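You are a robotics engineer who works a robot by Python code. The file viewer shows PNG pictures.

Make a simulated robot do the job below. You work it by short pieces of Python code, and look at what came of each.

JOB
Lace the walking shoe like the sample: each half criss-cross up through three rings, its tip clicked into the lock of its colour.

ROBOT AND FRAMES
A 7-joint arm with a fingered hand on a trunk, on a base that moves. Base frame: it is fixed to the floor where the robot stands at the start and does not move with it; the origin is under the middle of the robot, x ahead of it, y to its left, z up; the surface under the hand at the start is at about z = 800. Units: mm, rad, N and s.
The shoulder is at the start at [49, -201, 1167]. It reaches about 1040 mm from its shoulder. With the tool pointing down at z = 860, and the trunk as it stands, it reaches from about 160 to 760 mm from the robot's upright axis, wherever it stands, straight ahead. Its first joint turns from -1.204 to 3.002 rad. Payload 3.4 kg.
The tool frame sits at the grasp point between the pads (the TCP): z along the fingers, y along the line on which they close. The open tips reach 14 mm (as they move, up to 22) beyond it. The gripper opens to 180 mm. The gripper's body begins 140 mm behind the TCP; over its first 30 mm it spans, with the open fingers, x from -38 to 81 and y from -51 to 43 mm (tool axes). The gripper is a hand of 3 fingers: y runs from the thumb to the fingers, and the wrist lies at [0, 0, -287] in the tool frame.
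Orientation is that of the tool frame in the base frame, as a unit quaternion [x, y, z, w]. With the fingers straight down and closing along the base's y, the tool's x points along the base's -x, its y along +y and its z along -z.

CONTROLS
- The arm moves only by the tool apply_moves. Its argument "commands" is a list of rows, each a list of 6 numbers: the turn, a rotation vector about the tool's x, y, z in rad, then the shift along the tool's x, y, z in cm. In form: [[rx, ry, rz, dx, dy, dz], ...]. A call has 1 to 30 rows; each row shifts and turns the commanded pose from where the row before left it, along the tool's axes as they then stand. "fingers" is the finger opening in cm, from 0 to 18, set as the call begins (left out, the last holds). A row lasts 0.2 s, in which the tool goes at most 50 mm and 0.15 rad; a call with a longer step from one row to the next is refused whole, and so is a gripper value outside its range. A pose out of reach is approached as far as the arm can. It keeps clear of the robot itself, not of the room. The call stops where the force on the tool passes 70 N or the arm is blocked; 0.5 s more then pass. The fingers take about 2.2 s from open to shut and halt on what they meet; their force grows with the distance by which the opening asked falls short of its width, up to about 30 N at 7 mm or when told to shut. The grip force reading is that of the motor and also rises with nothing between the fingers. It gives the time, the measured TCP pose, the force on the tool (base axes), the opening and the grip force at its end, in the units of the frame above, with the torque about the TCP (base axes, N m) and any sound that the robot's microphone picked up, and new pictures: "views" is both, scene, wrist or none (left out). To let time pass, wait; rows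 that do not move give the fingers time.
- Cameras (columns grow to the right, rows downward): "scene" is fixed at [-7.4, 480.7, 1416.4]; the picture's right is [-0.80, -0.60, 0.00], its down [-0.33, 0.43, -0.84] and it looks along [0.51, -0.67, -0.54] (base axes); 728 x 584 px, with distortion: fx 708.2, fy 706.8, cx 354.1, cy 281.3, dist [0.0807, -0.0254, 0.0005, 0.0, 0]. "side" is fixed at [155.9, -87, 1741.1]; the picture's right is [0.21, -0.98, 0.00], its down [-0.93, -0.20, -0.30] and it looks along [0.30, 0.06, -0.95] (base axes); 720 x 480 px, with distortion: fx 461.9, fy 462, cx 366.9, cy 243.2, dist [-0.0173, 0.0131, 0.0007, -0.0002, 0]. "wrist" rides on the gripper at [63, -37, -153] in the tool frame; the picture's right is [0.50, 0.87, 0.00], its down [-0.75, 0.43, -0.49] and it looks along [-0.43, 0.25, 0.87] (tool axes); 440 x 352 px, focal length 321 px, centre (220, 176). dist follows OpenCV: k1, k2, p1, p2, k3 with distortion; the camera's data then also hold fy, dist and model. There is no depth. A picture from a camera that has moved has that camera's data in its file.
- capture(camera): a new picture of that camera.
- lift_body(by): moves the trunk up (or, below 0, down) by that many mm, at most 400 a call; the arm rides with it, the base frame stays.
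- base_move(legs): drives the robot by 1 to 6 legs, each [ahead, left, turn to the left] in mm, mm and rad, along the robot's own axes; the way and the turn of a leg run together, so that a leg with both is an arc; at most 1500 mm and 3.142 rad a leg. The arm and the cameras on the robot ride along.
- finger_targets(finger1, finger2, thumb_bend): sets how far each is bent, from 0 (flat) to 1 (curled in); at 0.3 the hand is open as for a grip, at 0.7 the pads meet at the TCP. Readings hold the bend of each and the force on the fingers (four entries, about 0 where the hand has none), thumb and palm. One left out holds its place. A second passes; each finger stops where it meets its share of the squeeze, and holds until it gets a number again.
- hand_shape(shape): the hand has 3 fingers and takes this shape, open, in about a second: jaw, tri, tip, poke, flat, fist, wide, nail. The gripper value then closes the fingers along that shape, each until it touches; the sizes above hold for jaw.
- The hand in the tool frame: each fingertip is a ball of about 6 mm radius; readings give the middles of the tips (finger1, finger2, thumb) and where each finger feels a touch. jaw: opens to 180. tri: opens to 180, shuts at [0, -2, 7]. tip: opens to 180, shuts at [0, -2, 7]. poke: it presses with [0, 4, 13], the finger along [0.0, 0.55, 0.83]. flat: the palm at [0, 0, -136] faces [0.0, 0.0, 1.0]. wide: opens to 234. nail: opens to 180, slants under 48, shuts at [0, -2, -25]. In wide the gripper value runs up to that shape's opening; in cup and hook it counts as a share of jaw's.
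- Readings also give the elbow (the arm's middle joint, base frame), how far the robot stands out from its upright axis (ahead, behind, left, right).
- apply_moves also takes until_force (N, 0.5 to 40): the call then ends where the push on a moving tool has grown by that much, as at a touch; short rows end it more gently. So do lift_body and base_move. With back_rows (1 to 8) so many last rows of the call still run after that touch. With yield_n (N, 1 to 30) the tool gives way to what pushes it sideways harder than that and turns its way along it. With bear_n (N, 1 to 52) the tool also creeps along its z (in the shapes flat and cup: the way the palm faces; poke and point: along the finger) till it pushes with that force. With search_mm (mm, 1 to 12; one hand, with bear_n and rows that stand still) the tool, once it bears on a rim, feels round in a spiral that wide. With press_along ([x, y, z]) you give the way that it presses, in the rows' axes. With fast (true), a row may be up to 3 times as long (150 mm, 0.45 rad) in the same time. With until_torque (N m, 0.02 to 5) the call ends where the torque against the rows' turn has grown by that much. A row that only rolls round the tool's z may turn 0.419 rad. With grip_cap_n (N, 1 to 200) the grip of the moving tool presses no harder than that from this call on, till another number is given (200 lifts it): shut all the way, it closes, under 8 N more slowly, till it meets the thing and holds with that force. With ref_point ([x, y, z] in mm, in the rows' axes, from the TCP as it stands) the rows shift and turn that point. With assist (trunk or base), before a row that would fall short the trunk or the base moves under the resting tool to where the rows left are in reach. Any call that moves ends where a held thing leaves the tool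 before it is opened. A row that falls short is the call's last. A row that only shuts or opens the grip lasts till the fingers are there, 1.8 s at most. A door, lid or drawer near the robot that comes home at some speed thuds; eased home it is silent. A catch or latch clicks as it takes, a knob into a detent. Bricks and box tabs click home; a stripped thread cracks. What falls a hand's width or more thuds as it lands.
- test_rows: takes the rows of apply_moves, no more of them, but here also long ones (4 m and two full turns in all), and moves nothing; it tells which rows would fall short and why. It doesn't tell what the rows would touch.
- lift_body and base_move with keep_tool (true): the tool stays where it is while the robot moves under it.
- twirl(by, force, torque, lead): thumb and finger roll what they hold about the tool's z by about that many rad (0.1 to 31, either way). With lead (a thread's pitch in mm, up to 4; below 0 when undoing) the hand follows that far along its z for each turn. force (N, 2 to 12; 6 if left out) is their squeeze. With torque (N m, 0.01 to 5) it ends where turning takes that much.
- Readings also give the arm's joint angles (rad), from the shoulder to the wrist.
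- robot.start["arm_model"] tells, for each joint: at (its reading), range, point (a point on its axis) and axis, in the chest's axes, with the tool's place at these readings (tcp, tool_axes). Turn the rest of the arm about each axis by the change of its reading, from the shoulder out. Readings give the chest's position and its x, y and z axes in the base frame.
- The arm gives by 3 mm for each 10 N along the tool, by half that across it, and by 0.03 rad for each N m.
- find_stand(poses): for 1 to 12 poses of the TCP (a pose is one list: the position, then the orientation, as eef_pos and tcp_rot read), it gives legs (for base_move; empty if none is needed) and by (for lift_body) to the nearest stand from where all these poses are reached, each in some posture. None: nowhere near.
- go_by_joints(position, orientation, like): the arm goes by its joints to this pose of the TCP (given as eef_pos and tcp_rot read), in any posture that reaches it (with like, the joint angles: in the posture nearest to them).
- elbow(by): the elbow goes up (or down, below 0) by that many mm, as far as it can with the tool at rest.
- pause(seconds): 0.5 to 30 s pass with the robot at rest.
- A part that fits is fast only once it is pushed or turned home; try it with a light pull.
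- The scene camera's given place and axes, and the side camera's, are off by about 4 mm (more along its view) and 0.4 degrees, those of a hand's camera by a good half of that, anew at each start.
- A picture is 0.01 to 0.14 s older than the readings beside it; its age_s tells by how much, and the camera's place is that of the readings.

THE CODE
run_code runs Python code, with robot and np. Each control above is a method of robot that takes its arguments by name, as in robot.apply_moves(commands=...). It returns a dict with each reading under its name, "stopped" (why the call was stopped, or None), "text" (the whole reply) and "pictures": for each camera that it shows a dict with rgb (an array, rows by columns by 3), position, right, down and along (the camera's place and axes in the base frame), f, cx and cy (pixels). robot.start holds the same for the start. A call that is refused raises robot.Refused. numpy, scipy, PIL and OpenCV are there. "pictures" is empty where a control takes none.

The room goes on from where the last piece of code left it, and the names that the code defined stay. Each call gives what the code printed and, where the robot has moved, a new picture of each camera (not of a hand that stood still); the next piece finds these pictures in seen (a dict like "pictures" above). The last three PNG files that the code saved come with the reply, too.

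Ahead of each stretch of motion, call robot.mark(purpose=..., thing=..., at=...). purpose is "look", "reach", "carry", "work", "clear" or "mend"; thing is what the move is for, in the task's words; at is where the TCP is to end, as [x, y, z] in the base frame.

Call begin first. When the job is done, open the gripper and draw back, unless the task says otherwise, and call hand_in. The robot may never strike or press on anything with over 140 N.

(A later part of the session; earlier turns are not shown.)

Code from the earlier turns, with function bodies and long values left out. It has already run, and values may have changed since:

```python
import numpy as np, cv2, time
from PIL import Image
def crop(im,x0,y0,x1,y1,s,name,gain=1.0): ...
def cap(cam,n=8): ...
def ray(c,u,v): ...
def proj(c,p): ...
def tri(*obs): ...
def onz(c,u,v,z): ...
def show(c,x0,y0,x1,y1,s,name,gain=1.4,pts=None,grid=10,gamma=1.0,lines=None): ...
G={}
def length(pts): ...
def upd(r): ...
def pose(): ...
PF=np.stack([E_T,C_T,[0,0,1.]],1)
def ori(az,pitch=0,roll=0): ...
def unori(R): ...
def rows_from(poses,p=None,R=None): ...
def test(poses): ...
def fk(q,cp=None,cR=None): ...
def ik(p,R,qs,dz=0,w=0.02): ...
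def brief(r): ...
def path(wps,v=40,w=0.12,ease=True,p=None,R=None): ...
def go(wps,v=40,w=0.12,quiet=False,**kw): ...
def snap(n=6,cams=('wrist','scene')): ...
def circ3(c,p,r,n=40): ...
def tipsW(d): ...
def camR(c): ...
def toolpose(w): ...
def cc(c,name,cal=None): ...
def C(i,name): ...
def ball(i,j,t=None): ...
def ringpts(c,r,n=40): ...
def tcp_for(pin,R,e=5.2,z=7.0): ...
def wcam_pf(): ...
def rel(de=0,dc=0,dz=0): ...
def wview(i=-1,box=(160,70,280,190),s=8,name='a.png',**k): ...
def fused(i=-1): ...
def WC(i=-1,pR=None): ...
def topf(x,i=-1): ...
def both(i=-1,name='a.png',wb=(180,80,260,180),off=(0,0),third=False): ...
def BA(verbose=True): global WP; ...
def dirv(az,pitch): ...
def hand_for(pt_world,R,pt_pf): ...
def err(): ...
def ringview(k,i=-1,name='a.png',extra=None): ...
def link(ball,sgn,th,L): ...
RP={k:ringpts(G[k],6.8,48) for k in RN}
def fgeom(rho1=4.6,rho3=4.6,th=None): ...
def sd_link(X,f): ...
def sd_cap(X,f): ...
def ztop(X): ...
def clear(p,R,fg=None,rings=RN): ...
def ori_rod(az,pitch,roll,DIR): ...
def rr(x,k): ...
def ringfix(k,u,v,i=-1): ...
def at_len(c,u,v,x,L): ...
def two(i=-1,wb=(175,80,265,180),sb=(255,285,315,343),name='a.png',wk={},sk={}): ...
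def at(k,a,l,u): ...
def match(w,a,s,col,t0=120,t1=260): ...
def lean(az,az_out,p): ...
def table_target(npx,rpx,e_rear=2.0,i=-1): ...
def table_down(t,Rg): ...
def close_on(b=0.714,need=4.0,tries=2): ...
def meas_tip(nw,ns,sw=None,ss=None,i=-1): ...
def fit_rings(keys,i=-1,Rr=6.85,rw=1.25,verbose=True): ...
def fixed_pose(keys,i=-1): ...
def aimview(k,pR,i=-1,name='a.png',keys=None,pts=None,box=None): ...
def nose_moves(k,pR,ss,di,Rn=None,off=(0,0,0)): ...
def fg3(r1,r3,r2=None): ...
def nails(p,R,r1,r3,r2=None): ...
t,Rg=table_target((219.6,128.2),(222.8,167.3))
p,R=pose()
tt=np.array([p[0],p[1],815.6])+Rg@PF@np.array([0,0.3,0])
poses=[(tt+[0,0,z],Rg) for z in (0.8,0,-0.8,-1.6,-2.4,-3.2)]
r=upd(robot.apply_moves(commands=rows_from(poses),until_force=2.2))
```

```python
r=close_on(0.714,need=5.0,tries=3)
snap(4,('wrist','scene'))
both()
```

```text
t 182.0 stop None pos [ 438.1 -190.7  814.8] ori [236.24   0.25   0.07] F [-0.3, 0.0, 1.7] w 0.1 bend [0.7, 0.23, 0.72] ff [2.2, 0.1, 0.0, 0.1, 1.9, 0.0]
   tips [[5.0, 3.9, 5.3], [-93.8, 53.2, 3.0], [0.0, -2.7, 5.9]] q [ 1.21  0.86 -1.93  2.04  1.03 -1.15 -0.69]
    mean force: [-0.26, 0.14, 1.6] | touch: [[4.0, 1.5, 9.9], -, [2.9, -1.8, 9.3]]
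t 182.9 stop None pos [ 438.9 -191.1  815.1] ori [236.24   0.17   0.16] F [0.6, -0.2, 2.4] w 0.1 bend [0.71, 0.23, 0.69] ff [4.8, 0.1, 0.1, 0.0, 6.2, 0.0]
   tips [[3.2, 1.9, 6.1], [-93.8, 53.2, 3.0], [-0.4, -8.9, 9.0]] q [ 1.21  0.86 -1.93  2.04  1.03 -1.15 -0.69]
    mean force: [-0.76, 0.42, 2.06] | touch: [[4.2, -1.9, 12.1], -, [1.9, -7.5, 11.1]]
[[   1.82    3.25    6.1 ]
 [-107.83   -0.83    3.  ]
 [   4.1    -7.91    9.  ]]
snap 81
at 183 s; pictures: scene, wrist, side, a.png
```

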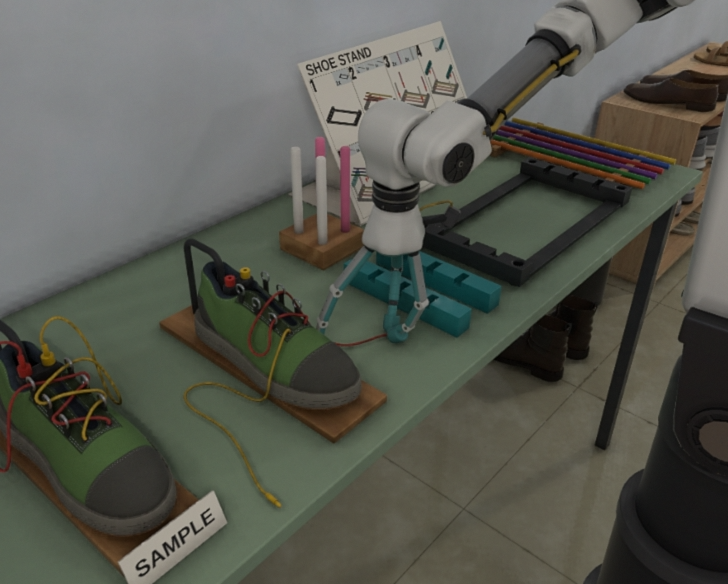

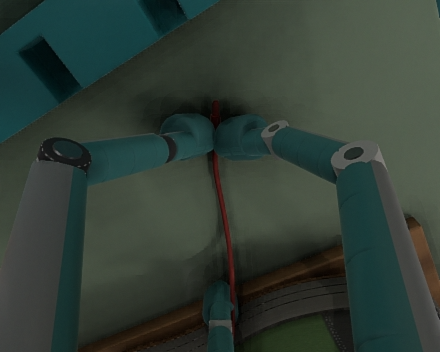

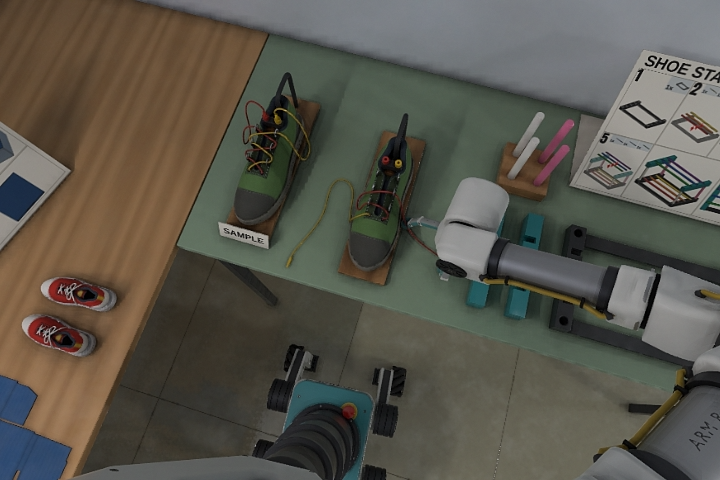

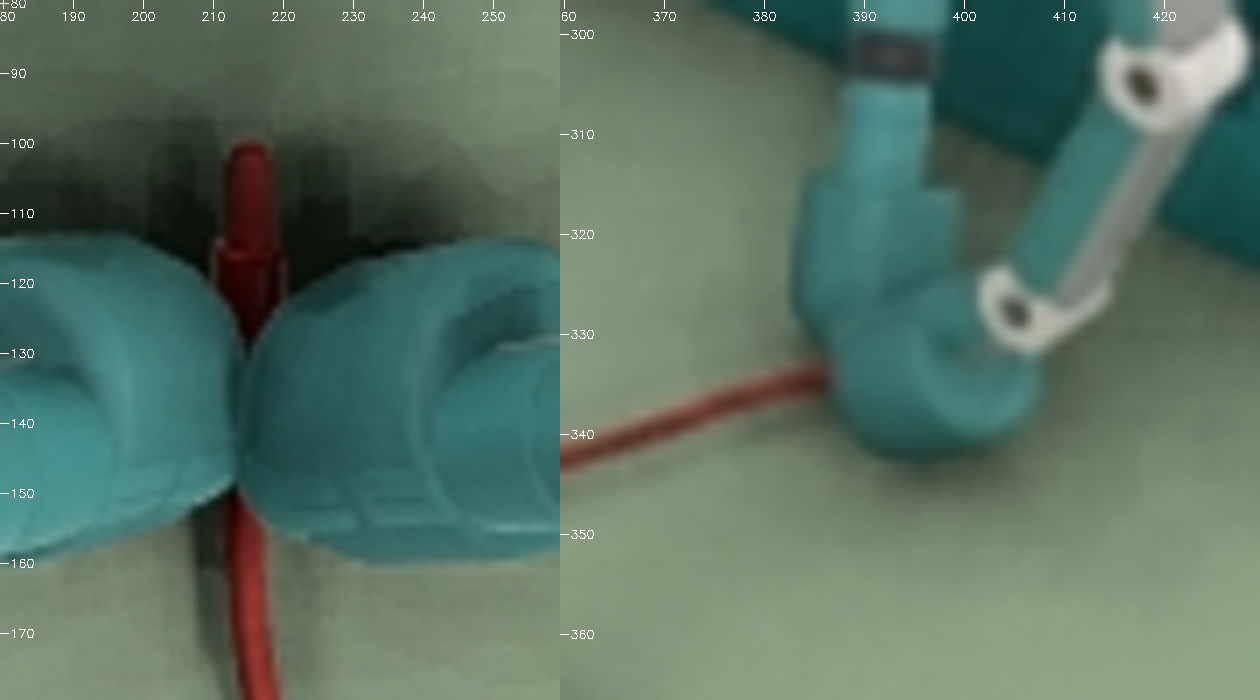

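```python
p,R=pose()
robot.mark(purpose='carry',thing='red tip to third left ring',at=[float(x) for x in p+[0,0,30]])
r=upd(robot.apply_moves(commands=rows_from([(p+[0,0,z],R) for z in (3,8,16,25,30)])));brief(r);print(np.array(r['fingertips'])@PF)
snap(4,('wrist','scene'))
both()
```

```text
t 184.4 stop None pos [ 438.5 -191.1  844.2] ori [236.24   0.25   0.07] F [0.4, -0.4, -0.1] w 0.1 bend [0.71, 0.23, 0.7] ff [5.0, 0.0, 0.1, 0.0, 4.1, 0.0]
   tips [[3.2, 1.9, 6.1], [-93.8, 53.2, 3.0], [0.0, -7.8, 9.1]] q [ 1.25  0.89 -1.91  2.1   1.06 -1.19 -0.68]
    touch: [[4.1, -1.3, 12.3], -, [1.7, -5.6, 10.2]] | joints allow a turn about the tool's z of: [3.84, -2.443]
[[   1.82    3.25    6.1 ]
 [-107.83   -0.83    3.  ]
 [   3.9    -6.75    9.1 ]]
snap 82
at 184 s; pictures: scene, wrist, side, a.png
```

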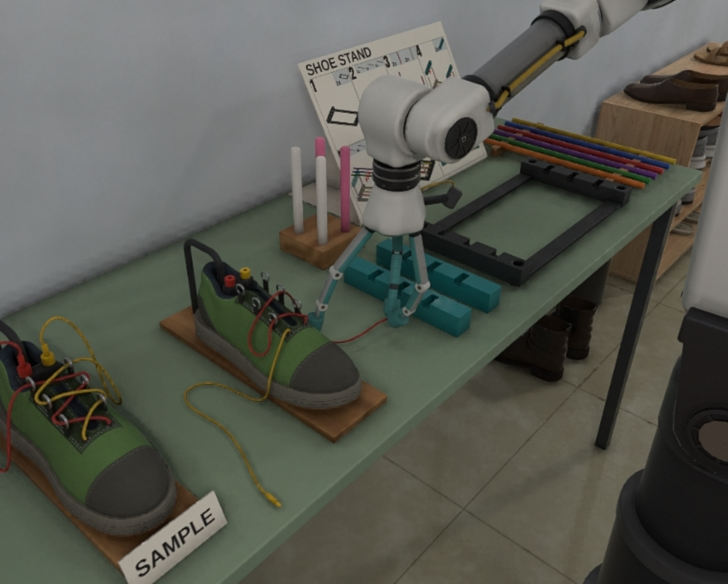

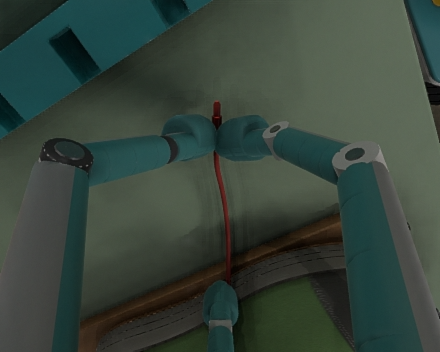

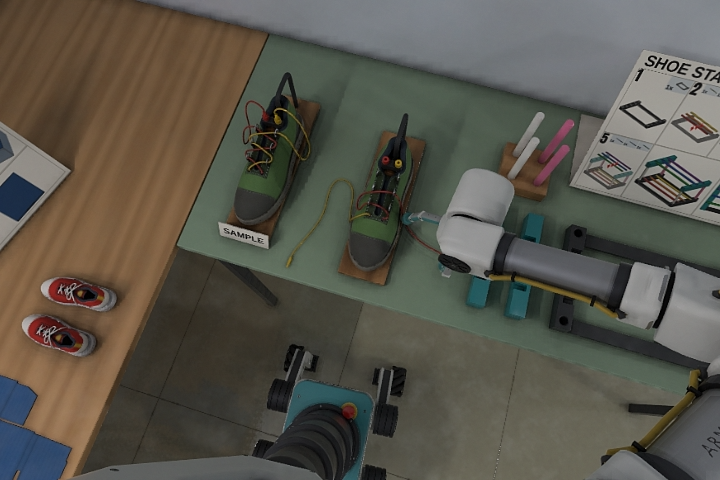

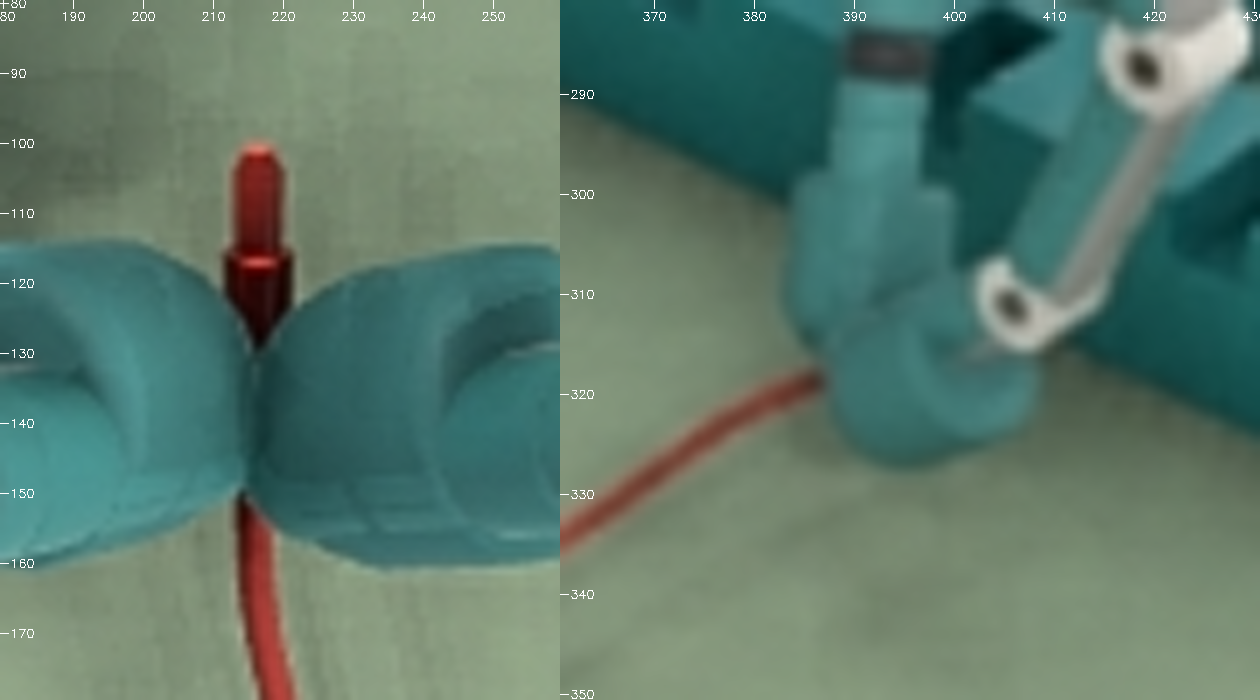

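```python
dpull=dirv(258,-36);Rq=ori(250,-10,0)
wp=[(np.array([445,-205,905.]),ori(240,-3,0)),(G['R2']+235*dirv(252,-24),ori(246,-8,0)),(G['R2']+292*dpull,Rq)]
robot.mark(purpose='work',thing='red lace through second right ring',at=[float(x) for x in wp[-1][0]])
r=go(wp,v=28,w=0.1)
snap(4,('wrist','scene','side'))
s=C(-1,'scene');show(s,215,255,345,365,8,'a.png',1.7,gamma=0.9)
wview(name='b.png',box=(180,85,260,185),s=7)
```

```text
t 187.0 stop None pos [ 475.5 -292.2 1089.7] ori [249.92  -9.86   0.04] F [-0.1, -0.4, -0.8] w 0.1 bend [0.71, 0.23, 0.7] ff [4.4, 0.0, 0.1, 0.1, 4.1, 0.0]
   tips [[3.2, 1.9, 6.1], [-93.8, 53.2, 3.0], [0.0, -7.8, 9.1]] q [ 1.73  1.03 -1.74  2.15  1.59 -1.67 -1.15]
    touch: [[4.1, -0.9, 13.7], -, [2.5, -5.3, 10.0]] | joints allow a turn about the tool's z of: [4.189, -1.745]
snap 83
at 188 s; pictures: scene, wrist, side, a.png, b.png
```

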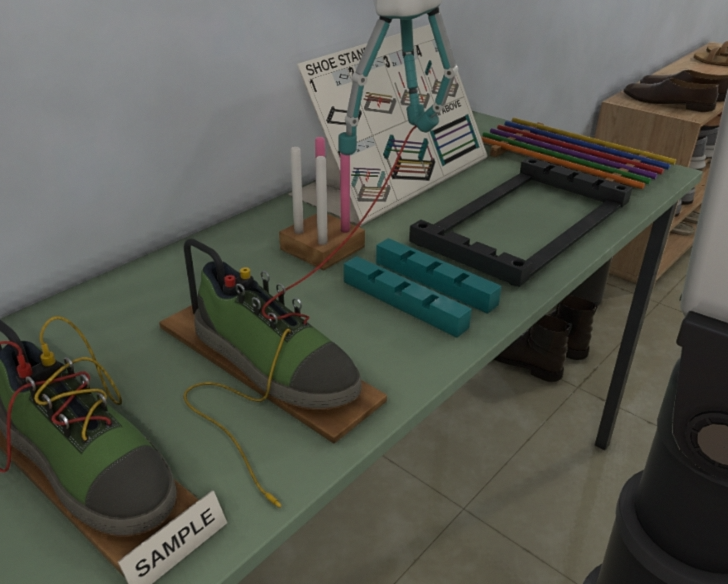

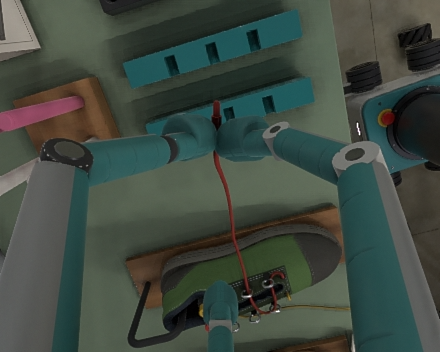

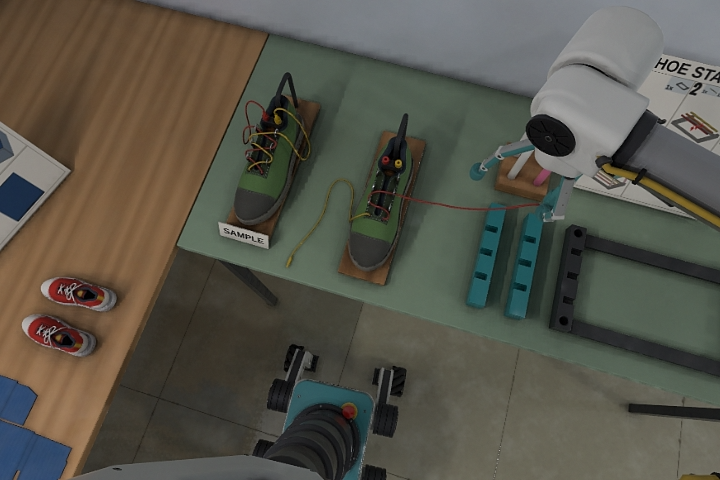

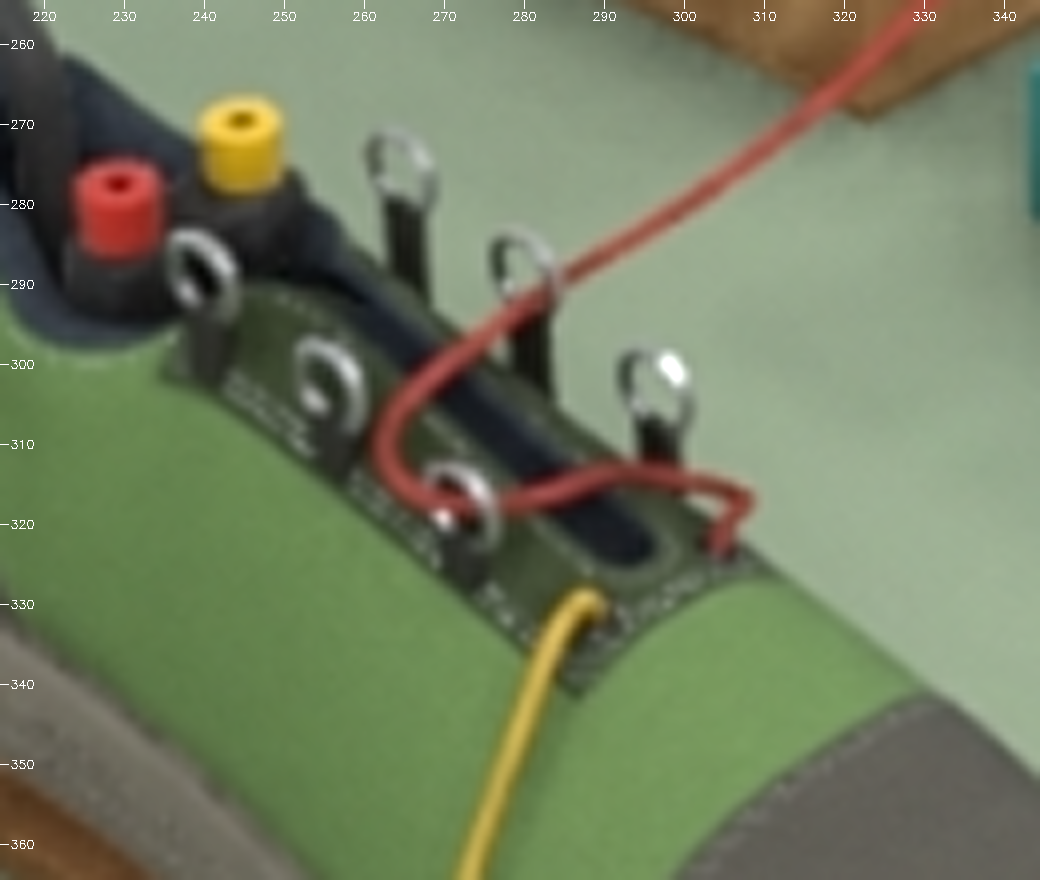

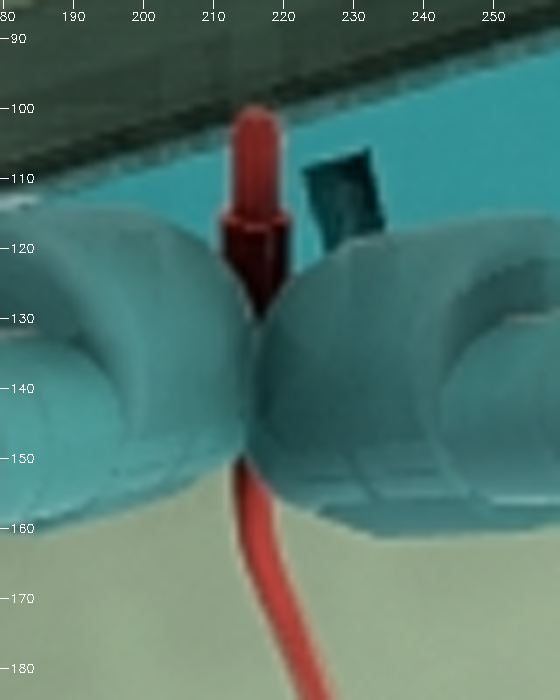

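```python
p,R=pose()
robot.mark(purpose='work',thing='red lace through second right ring',at=[float(x) for x in p+20*dpull])
r=upd(robot.apply_moves(commands=rows_from([(p+k*dpull,R) for k in (5,11,16,20)])));brief(r)
snap(3,('scene',)) if False else None
s0=cc(cap('scene',3),'scene');a_=show(s0,235,265,325,340,8,None,1.7,gamma=0.9)
if min(r['finger forces'][0],r['finger forces'][4])>2:
    wp=[(np.array([510,-205,1062.]),ori(228,-3,0)),(np.array([538,-128,1000.]),ori(195,0,0))]
    robot.mark(purpose='carry',thing='red tip to third left ring',at=[538.,-128.,1000.])
    r=go(wp,v=28,w=0.11)
    snap(6,('wrist','scene'))
    both(name='b.png')
    s=C(-1,'scene');b_=show(s,235,215,385,365,4,None,1.7,gamma=0.9)
    Image.fromarray(np.hstack([a_,b_])).save('a.png')
```

```text
t 189.0 stop None pos [ 472.  -307.  1101.2] ori [249.92  -9.86   0.04] F [0.9, -0.6, -0.2] w 0.1 bend [0.71, 0.23, 0.7] ff [4.3, 0.0, 0.1, 0.0, 4.0, 0.1]
   tips [[3.2, 1.9, 6.1], [-93.8, 53.2, 3.0], [0.0, -7.8, 9.1]] q [ 1.75  1.06 -1.73  2.16  1.61 -1.69 -1.18]
    touch: [[4.3, -1.3, 13.3], -, [1.9, -5.0, 10.1]] | joints allow a turn about the tool's z of: [4.189, -1.745]
t 191.8 stop None pos [ 537.4 -128.7  997.3] ori [195.52   0.04  -0.11] F [0.1, -0.4, 0.6] w 0.1 bend [0.71, 0.23, 0.7] ff [3.2, 0.0, 0.1, 0.0, 3.1, 0.0]
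   tips [[2.2, 1.8, 5.1], [-93.8, 53.2, 3.0], [0.0, -7.8, 9.1]] q [ 1.53  0.7  -1.74  1.96  1.46 -1.4  -0.05]
    touch: [[2.8, -2.4, 12.4], -, [0.0, -4.9, 11.4]] | joints allow a turn about the tool's z of: [2.967, -2.793]
snap 84
at 192 s; pictures: scene, wrist, side, b.png, a.png
```

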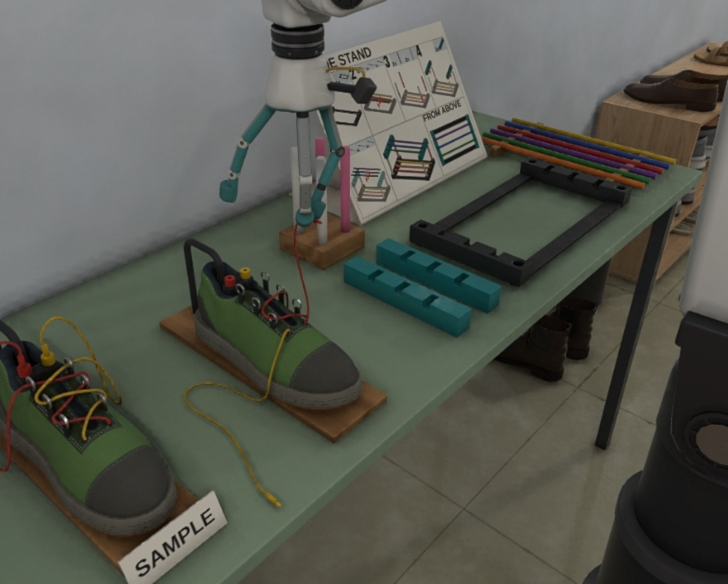

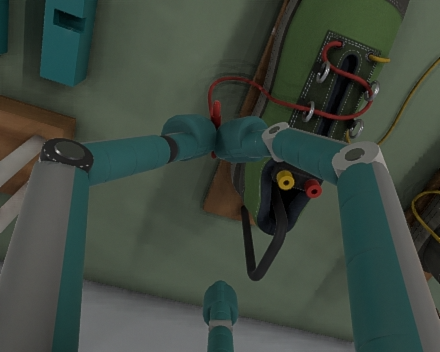

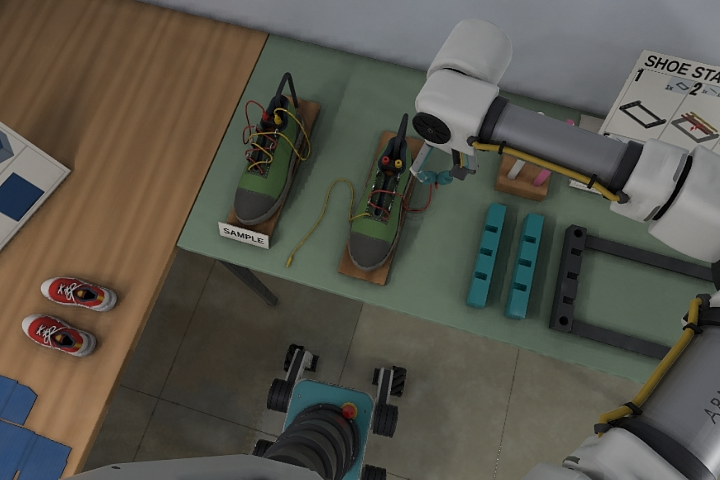

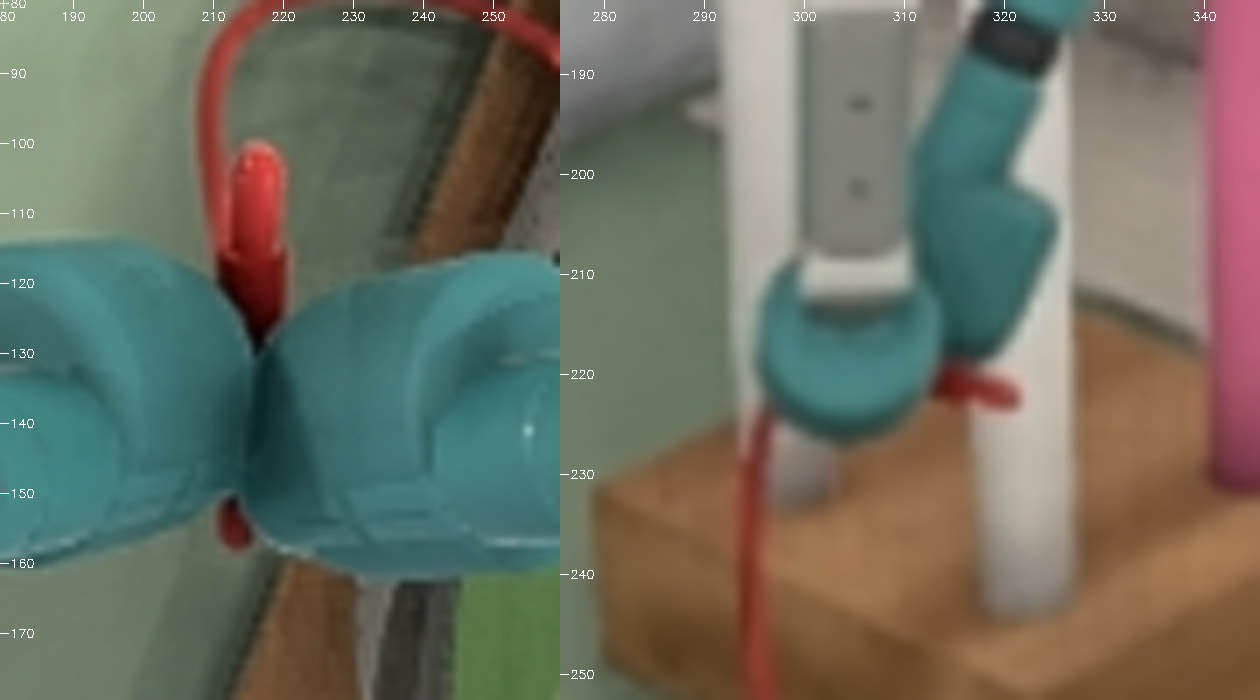

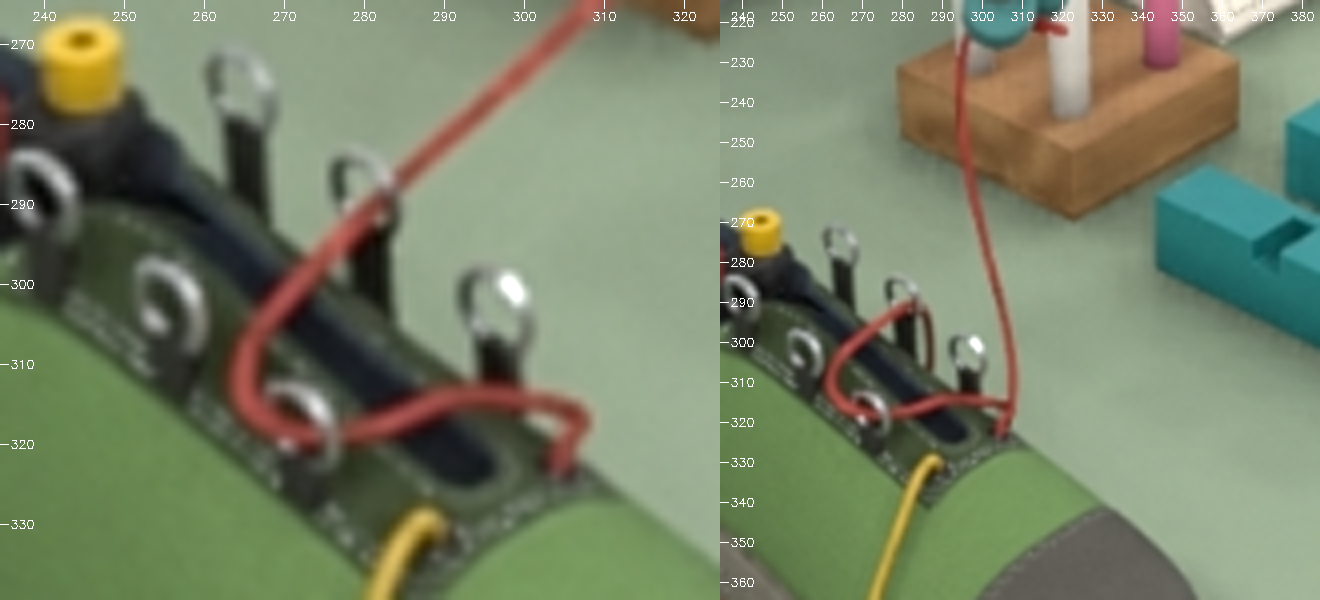

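```python
NOSE=meas_tip((216.3,100.2),(321.2,222.6),(216,116),(316.3,221.2))
w=WC();s=C(-1,'scene')
tt_=np.linspace(0,2*np.pi,24,endpoint=False)
for k in ('lockR','lockY'):
    RP[k]=np.vstack([G[k]+np.stack([rad*np.cos(tt_),rad*np.sin(tt_),np.full(24,dz)],1) for rad,dz in ((5.8,-1.2),(3,-1.2),(5.8,-5),(5.8,-9))])
REAR=np.array([2.0,-2.2,12.6]);DIR=(NOSE-REAR)/np.linalg.norm(NOSE-REAR);print(DIR,np.degrees(np.arcsin(-DIR[2])),np.linalg.norm(NOSE-REAR))
for azr in (72,78):
  for pitr in (-6,2):
    for ro in (-6,-12,-18):
        Ri=ori_rod(azr,pitr,ro,DIR);di=dirv(azr,pitr);out=[]
        for s_ in (-4,12,14):
            p_,R_=hand_for(G['L3']+s_*di,Ri,NOSE);c_=clear(p_,R_,fg=fg3(4,7,108),rings=['L2','L3','R2','R3','lockR','lockY']);out.append([v[0] for v in c_.values()])
        print(azr,pitr,ro,np.round(unori(Ri)),out)
```

```text
nose [24.28 -1.24 14.41] [0.6, 0.6]
step [16.39 -1.65 13.94] [0.2, 0.2] 7.918269655193255 [1.   0.05 0.06]
[1.   0.04 0.08] -4.640022220291394 22.375677928329516
72 -6 -6 [ 75. -10.  -6.] [[17.1, 16.4, 15.2, 7.1, 21.4, 17.1, 8.8], [11.2, 1.1, 30.4, 22.4, 14.4, 21.9, 10.7], [11.2, -0.8, 32.4, 24.3, 14.0, 22.9, 11.3]]
72 -6 -12 [ 75. -10. -12.] [[15.2, 16.2, 14.9, 7.1, 23.1, 18.9, 8.9], [9.4, 1.0, 30.3, 22.5, 16.0, 23.1, 11.2], [9.5, -1.0, 32.2, 24.4, 15.5, 24.0, 11.8]]
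72 -6 -18 [ 76. -10. -18.] [[13.2, 16.1, 14.7, 7.2, 24.6, 20.4, 8.5], [7.4, 0.8, 30.1, 22.6, 17.3, 24.1, 10.9], [7.5, -1.1, 32.1, 24.5, 16.8, 24.9, 11.5]]
72 2 -6 [75. -2. -6.] [[17.8, 15.9, 17.0, 7.7, 21.8, 19.0, 12.4], [11.8, 0.5, 31.5, 23.2, 14.6, 23.0, 12.3], [11.8, -1.4, 33.3, 25.1, 14.2, 24.0, 12.7]]
72 2 -12 [ 75.  -2. -12.] [[15.9, 15.9, 16.6, 7.9, 23.4, 20.5, 12.4], [10.1, 0.5, 31.2, 23.4, 16.1, 24.0, 12.7], [10.1, -1.4, 33.1, 25.3, 15.7, 24.9, 13.1]]
72 2 -18 [ 76.  -2. -18.] [[13.9, 15.8, 16.3, 8.2, 24.9, 21.7, 11.9], [8.1, 0.4, 31.0, 23.6, 17.4, 24.8, 12.3], [8.2, -1.5, 32.9, 25.5, 16.9, 25.7, 12.6]]
78 -6 -6 [ 81. -10.  -6.] [[19.2, 17.0, 16.0, 7.2, 19.2, 15.0, 8.7], [12.0, 1.6, 30.3, 22.6, 13.4, 21.5, 10.7], [11.7, -0.3, 32.2, 24.6, 13.2, 22.7, 11.4]]
78 -6 -12 [ 81. -10. -12.] [[17.4, 16.8, 15.6, 7.2, 20.9, 16.5, 8.5], [10.1, 1.5, 30.0, 22.7, 14.9, 22.5, 11.0], [9.9, -0.4, 31.9, 24.7, 14.6, 23.6, 11.6]]
78 -6 -18 [ 82. -10. -18.] [[15.5, 16.7, 15.1, 7.2, 22.4, 17.9, 8.1], [8.0, 1.4, 29.8, 22.7, 16.2, 23.2, 10.5], [7.9, -0.5, 31.7, 24.7, 15.8, 24.3, 11.2]]
78 2 -6 [81. -2. -6.] [[19.6, 16.4, 17.7, 7.7, 19.9, 16.9, 12.3], [12.4, 1.0, 31.3, 23.5, 13.8, 22.6, 12.4], [12.1, -0.9, 33.1, 25.5, 13.6, 23.7, 12.7]]
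78 2 -12 [ 81.  -2. -12.] [[17.8, 16.4, 17.3, 7.8, 21.5, 18.2, 12.0], [10.5, 1.0, 31.0, 23.6, 15.3, 23.3, 12.4], [10.3, -1.0, 32.8, 25.6, 15.0, 24.4, 12.8]]
78 2 -18 [ 82.  -2. -18.] [[15.9, 16.4, 16.8, 7.9, 22.9, 19.2, 11.5], [8.4, 0.9, 30.7, 23.7, 16.5, 24.1, 11.9], [8.3, -1.0, 32.5, 25.7, 16.1, 25.1, 12.4]]
at 192 s; pictures: none, as the robot has not moved
```

```python
NOSE=np.array([24.7,-1.2,13.6]);DIR=np.array([1,0.04,0.04]);DIR/=np.linalg.norm(DIR)
di=dirv(76,0);Ri=ori_rod(76,0,-8,DIR);print(unori(Ri))
E0=np.array([0,0,0.])
wp=[(np.array([538,-104,990.]),ori(150,0,0)),(np.array([536,-76,972.]),ori(105,0,-4)),hand_for(at('L3',-10,-13,17),Ri,NOSE),hand_for(at('L3',-9,-10,3),Ri,NOSE)]
poses=path(wp,14,0.13)+[hand_for(at('L3',-5,-8.5,1),Ri,NOSE),hand_for(G['L3']-7*di,Ri,NOSE)]
for p_,R_ in poses[-8:]: print(np.round(p_),[v[0] for v in clear(p_,R_,fg=fg3(4,7,108),rings=['L2','L3','R2','R3','lockR','lockY']).values()])
print(len(poses))
robot.mark(purpose='carry',thing='red tip to third left ring',at=[float(x) for x in poses[-1][0]])
r=upd(robot.apply_moves(commands=rows_from(poses)));brief(r)
snap(5,('wrist','scene'))
pR=fixed_pose(['L1','L2','L3','R2'])
aimview('L3',pR,keys=['L1','L2','L3','R2','R3'],box=(130,50,310,200))
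s=C(-1,'scene');show(s,210,250,310,335,11,'b.png',1.8,gamma=0.9,pts=proj(s,pR[0]+pR[1]@PF@NOSE))
```

```text
[78.59 -1.95 -8.  ]
[536. -75. 971.] [60.1, 55.5, 36.0, 30.4, 61.5, 50.3, 52.7]
[537. -70. 966.] [52.4, 48.9, 29.8, 24.3, 55.4, 45.0, 46.3]
[537. -66. 960.] [44.9, 42.5, 24.3, 18.8, 49.5, 40.1, 40.1]
[538. -61. 955.] [37.4, 36.1, 20.1, 14.0, 43.8, 35.7, 33.9]
[539. -57. 945.] [28.2, 28.5, 13.3, 6.6, 35.9, 29.3, 23.6]
[540. -56. 939.] [23.1, 25.1, 9.6, 3.2, 30.9, 25.2, 16.8]
[544. -54. 937.] [21.1, 22.2, 11.5, 3.0, 26.4, 20.9, 13.9]
[548. -53. 936.] [19.8, 19.1, 14.3, 4.3, 22.6, 17.5, 11.9]
20
t 193.5 stop stopped in row 5: the held thing left the tool; the commanded pose is now the measured one pos [ 537.4 -120.9  996.2] ori [181.15  -0.17   0.19] F [-0.2, -0.3, 0.1] w 0.1 bend [0.71, 0.23, 0.7] ff [0.0, 0.1, 0.1, 0.0, 0.1, 0.0]
   tips [[2.9, 2.8, 5.6], [-93.8, 53.2, 3.0], [0.5, -7.0, 6.7]] q [ 1.51  0.69 -1.73  1.95  1.45 -1.41  0.21]
    joints allow a turn about the tool's z of: [2.793, -3.142] | stopped in row 5: the held thing left the tool; the commanded pose is now the measured one
snap 85
rings seen shifted by (cam) [0.22 0.02 1.15] world [ 0.58  0.22 -0.99] score 80.6
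nose rel ring [ -35.9  -104.24   60.38]
at 194 s; pictures: scene, wrist, side, a.png, b.png
```

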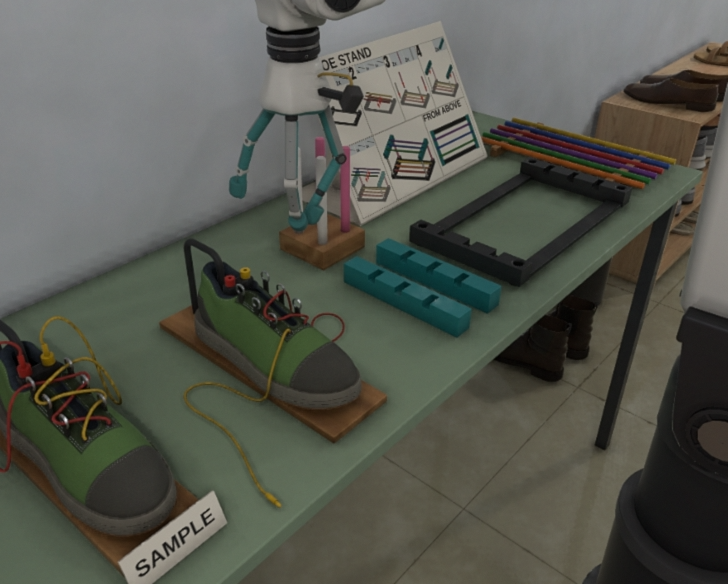

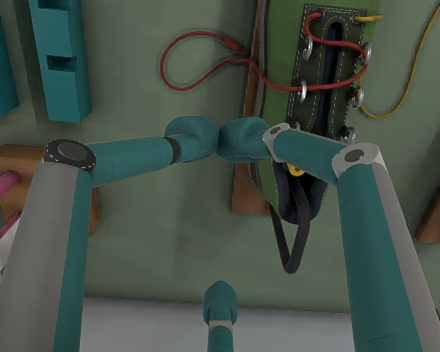

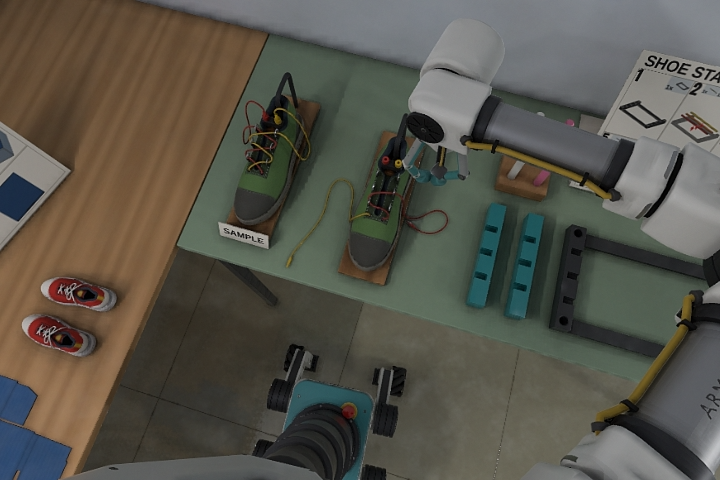

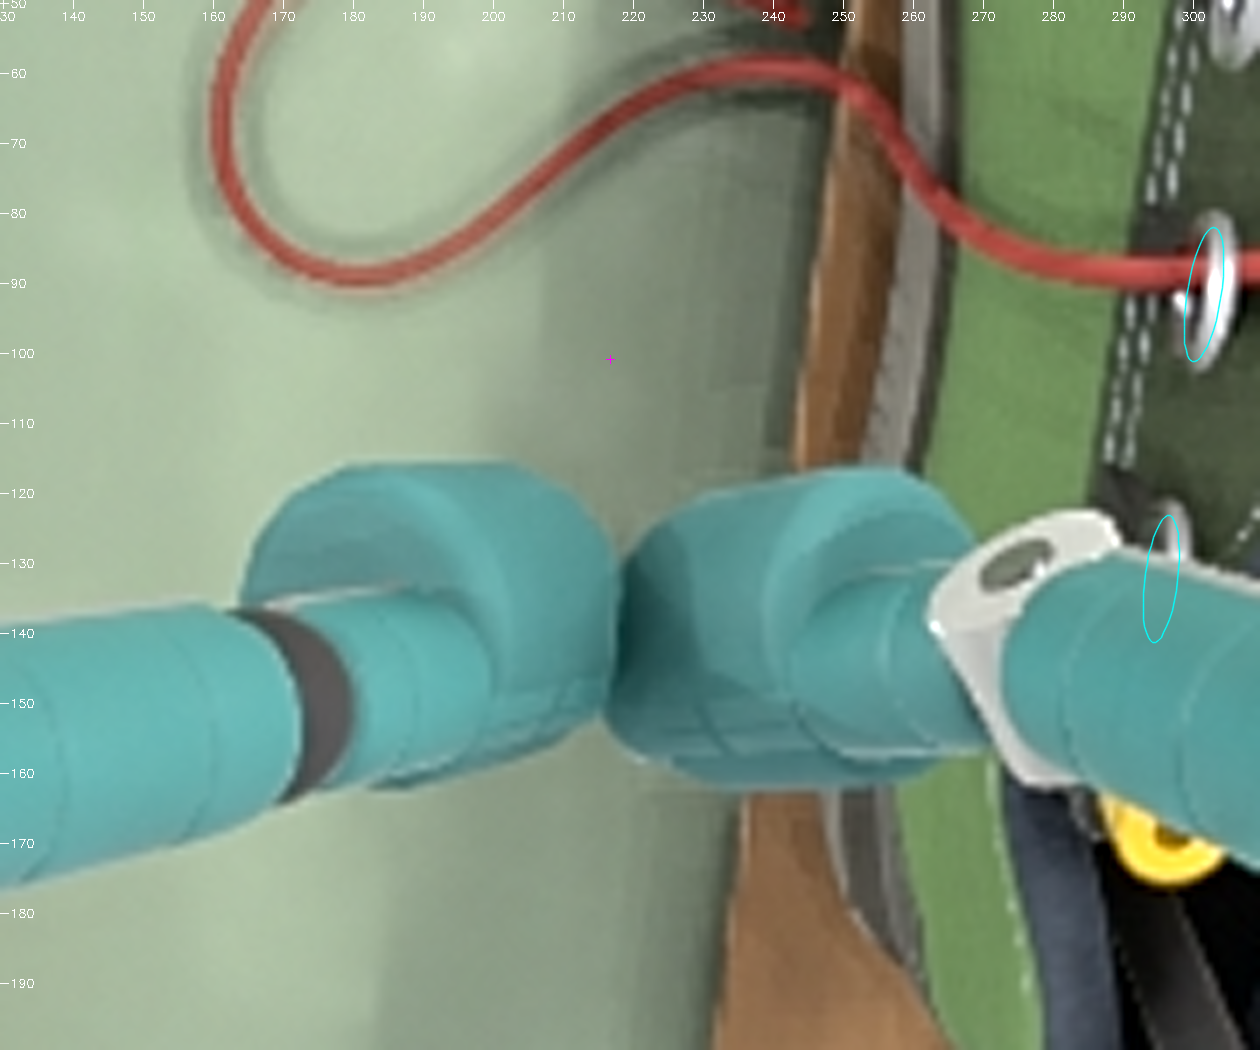

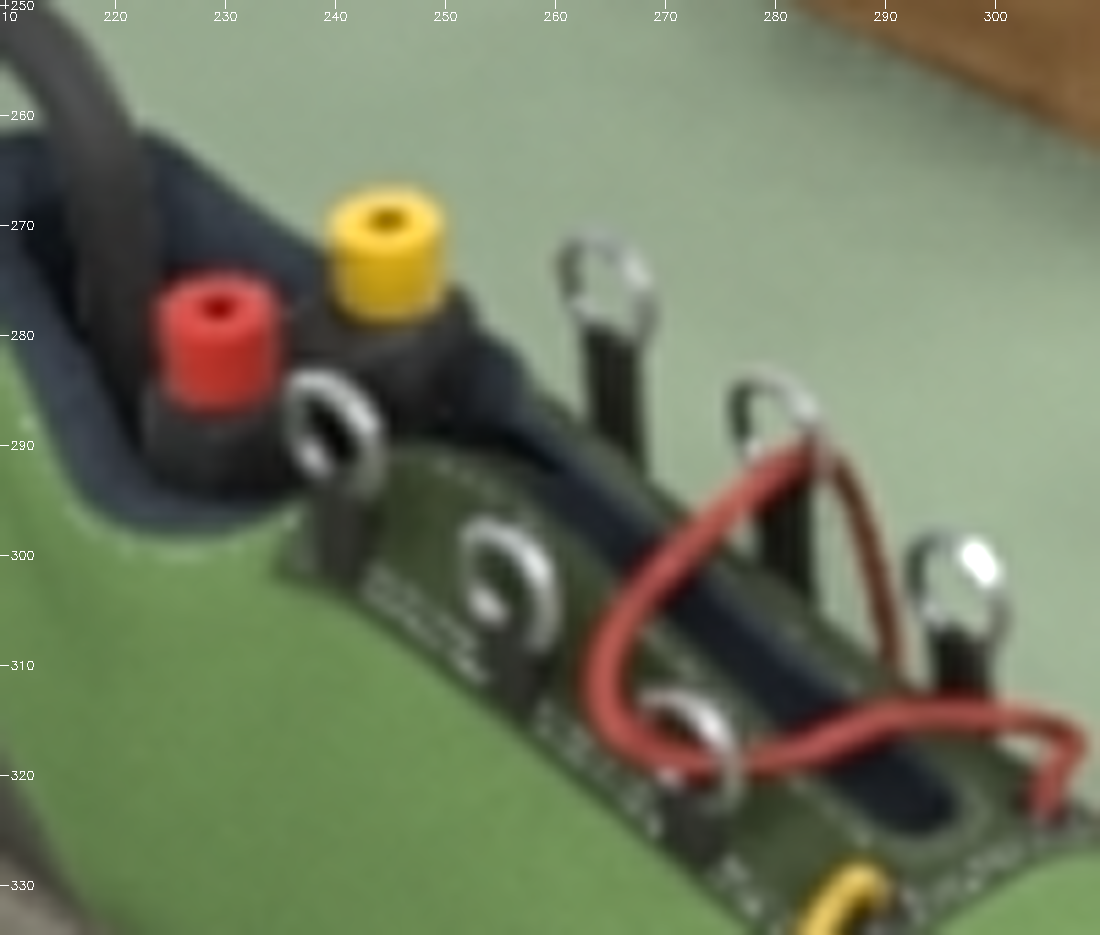

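```python
w=WC(-1);show(w,150,15,290,105,9,'a.png',2.0,gamma=0.85)
d=cc(cap('side',6),'side');show(d,385,185,455,245,14,'b.png',1.8)
for uv in ((224,38),(245,53)): print(onz(w,*uv,803))
for uv in ((250,55),(253,30),(245,110)): print('board foot',onz(w,*uv,800))
```

```text
[ 500.48 -118.15  803.  ]
[514.2  -96.31 803.  ]
board foot [516.48 -90.81 800.  ]
board foot [492.82 -89.37 800.  ]
board foot [575.02 -92.57 800.  ]
at 196 s; pictures: a.png, b.png
```

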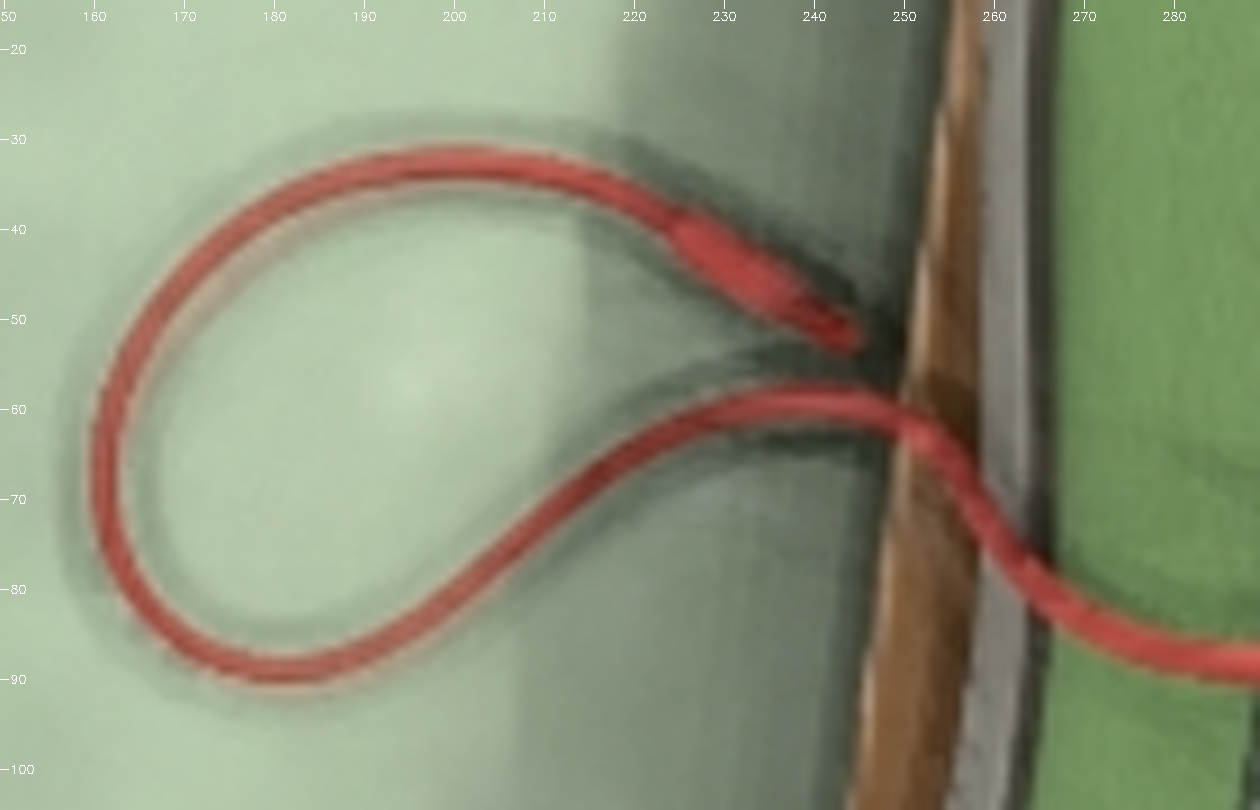

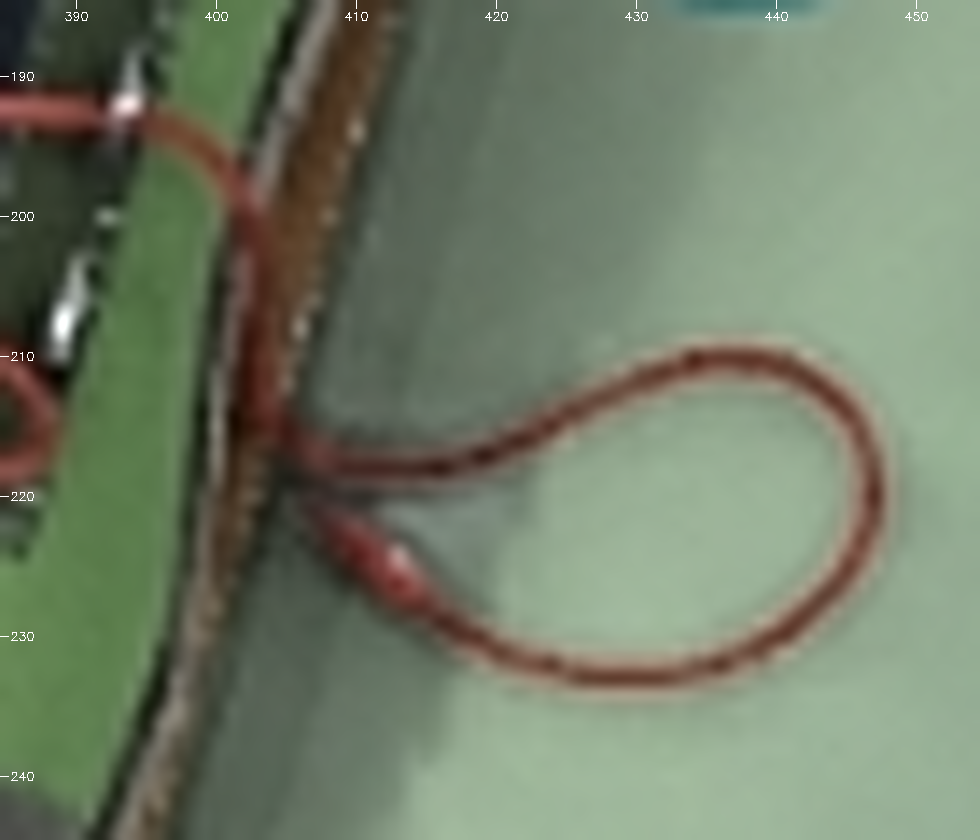

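```python
w79=WC(79);s79=C(79,'scene')
for a_,b_ in (((378,148),(426,303)),((292,121),(411.5,331))):
    x,e=tri((w79,*a_),(s79,*b_));q=topf(x,79);print(q,np.hypot(q[0],q[1]),e)
w=WC(-1)
for v_ in (5,25,45,65):
    row=w['rgb'][v_,250:275];print(v_,np.round(row[:,1]-row[:,0]).astype(int))
for uv in ((258.5,20),(258,45),(256,80)): print('sole edge',onz(w,*uv,825))
for uv in ((267,20),(266,45),(264,80)): print('upper edge',onz(w,*uv,845))
show(w,200,0,330,130,8,'a.png',2.0,gamma=0.85)
for uv in ((397,235),(399.5,222),(400.5,210)): print('side: sole',onz(d,*uv,825))
```

```text
Traceback (most recent call last):
  File "code131", line 1, in <module>
    w79=WC(79);s79=C(79,'scene')
                   ~^^^^^^^^^^^^
  File "code12", line 13, in C
    def C(i,name): return cc(LOG[i][name],name)
                             ~~~~~~^^^^^^
KeyError: 'scene'
at 196 s; pictures: none, as the robot has not moved
```

```python
i_=58;w7=WC(i_);s7=C(i_,'scene')
for a_,b_ in (((378,148),(343,237)),((292,121),(319,267))):
    x,e=tri((w7,*a_),(s7,*b_));q=topf(x,i_);print(q,np.hypot(q[0],q[1]),e)
w=WC(-1)
for uv in ((258.5,20),(258,45),(256,80)): print('sole edge',onz(w,*uv,825))
for uv in ((267,20),(266,45),(264,80)): print('upper edge',onz(w,*uv,845))
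show(w,200,0,330,130,8,'a.png',2.0,gamma=0.85)
for uv in ((397,235),(399.5,222),(400.5,210)): print('side: sole',onz(d,*uv,825))
show(s7,290,150,370,300,6,'b.png',1.6)
```

```text
[ 32.58  51.12 -63.38] 60.619695393819654 [1.1, 1.1]
[ 24.32  35.23 -14.74] 42.80742892956669 [1.8, 1.8]
sole edge [482.29 -87.23 825.  ]
sole edge [503.6  -86.02 825.  ]
sole edge [536.14 -85.47 825.  ]
upper edge [480.98 -82.05 845.  ]
upper edge [500.99 -81.1  845.  ]
upper edge [531.53 -80.22 845.  ]
side: sole [469.88 -84.73 825.  ]
side: sole [499.31 -84.3  825.  ]
side: sole [526.37 -81.18 825.  ]
at 196 s; pictures: a.png, b.png
```

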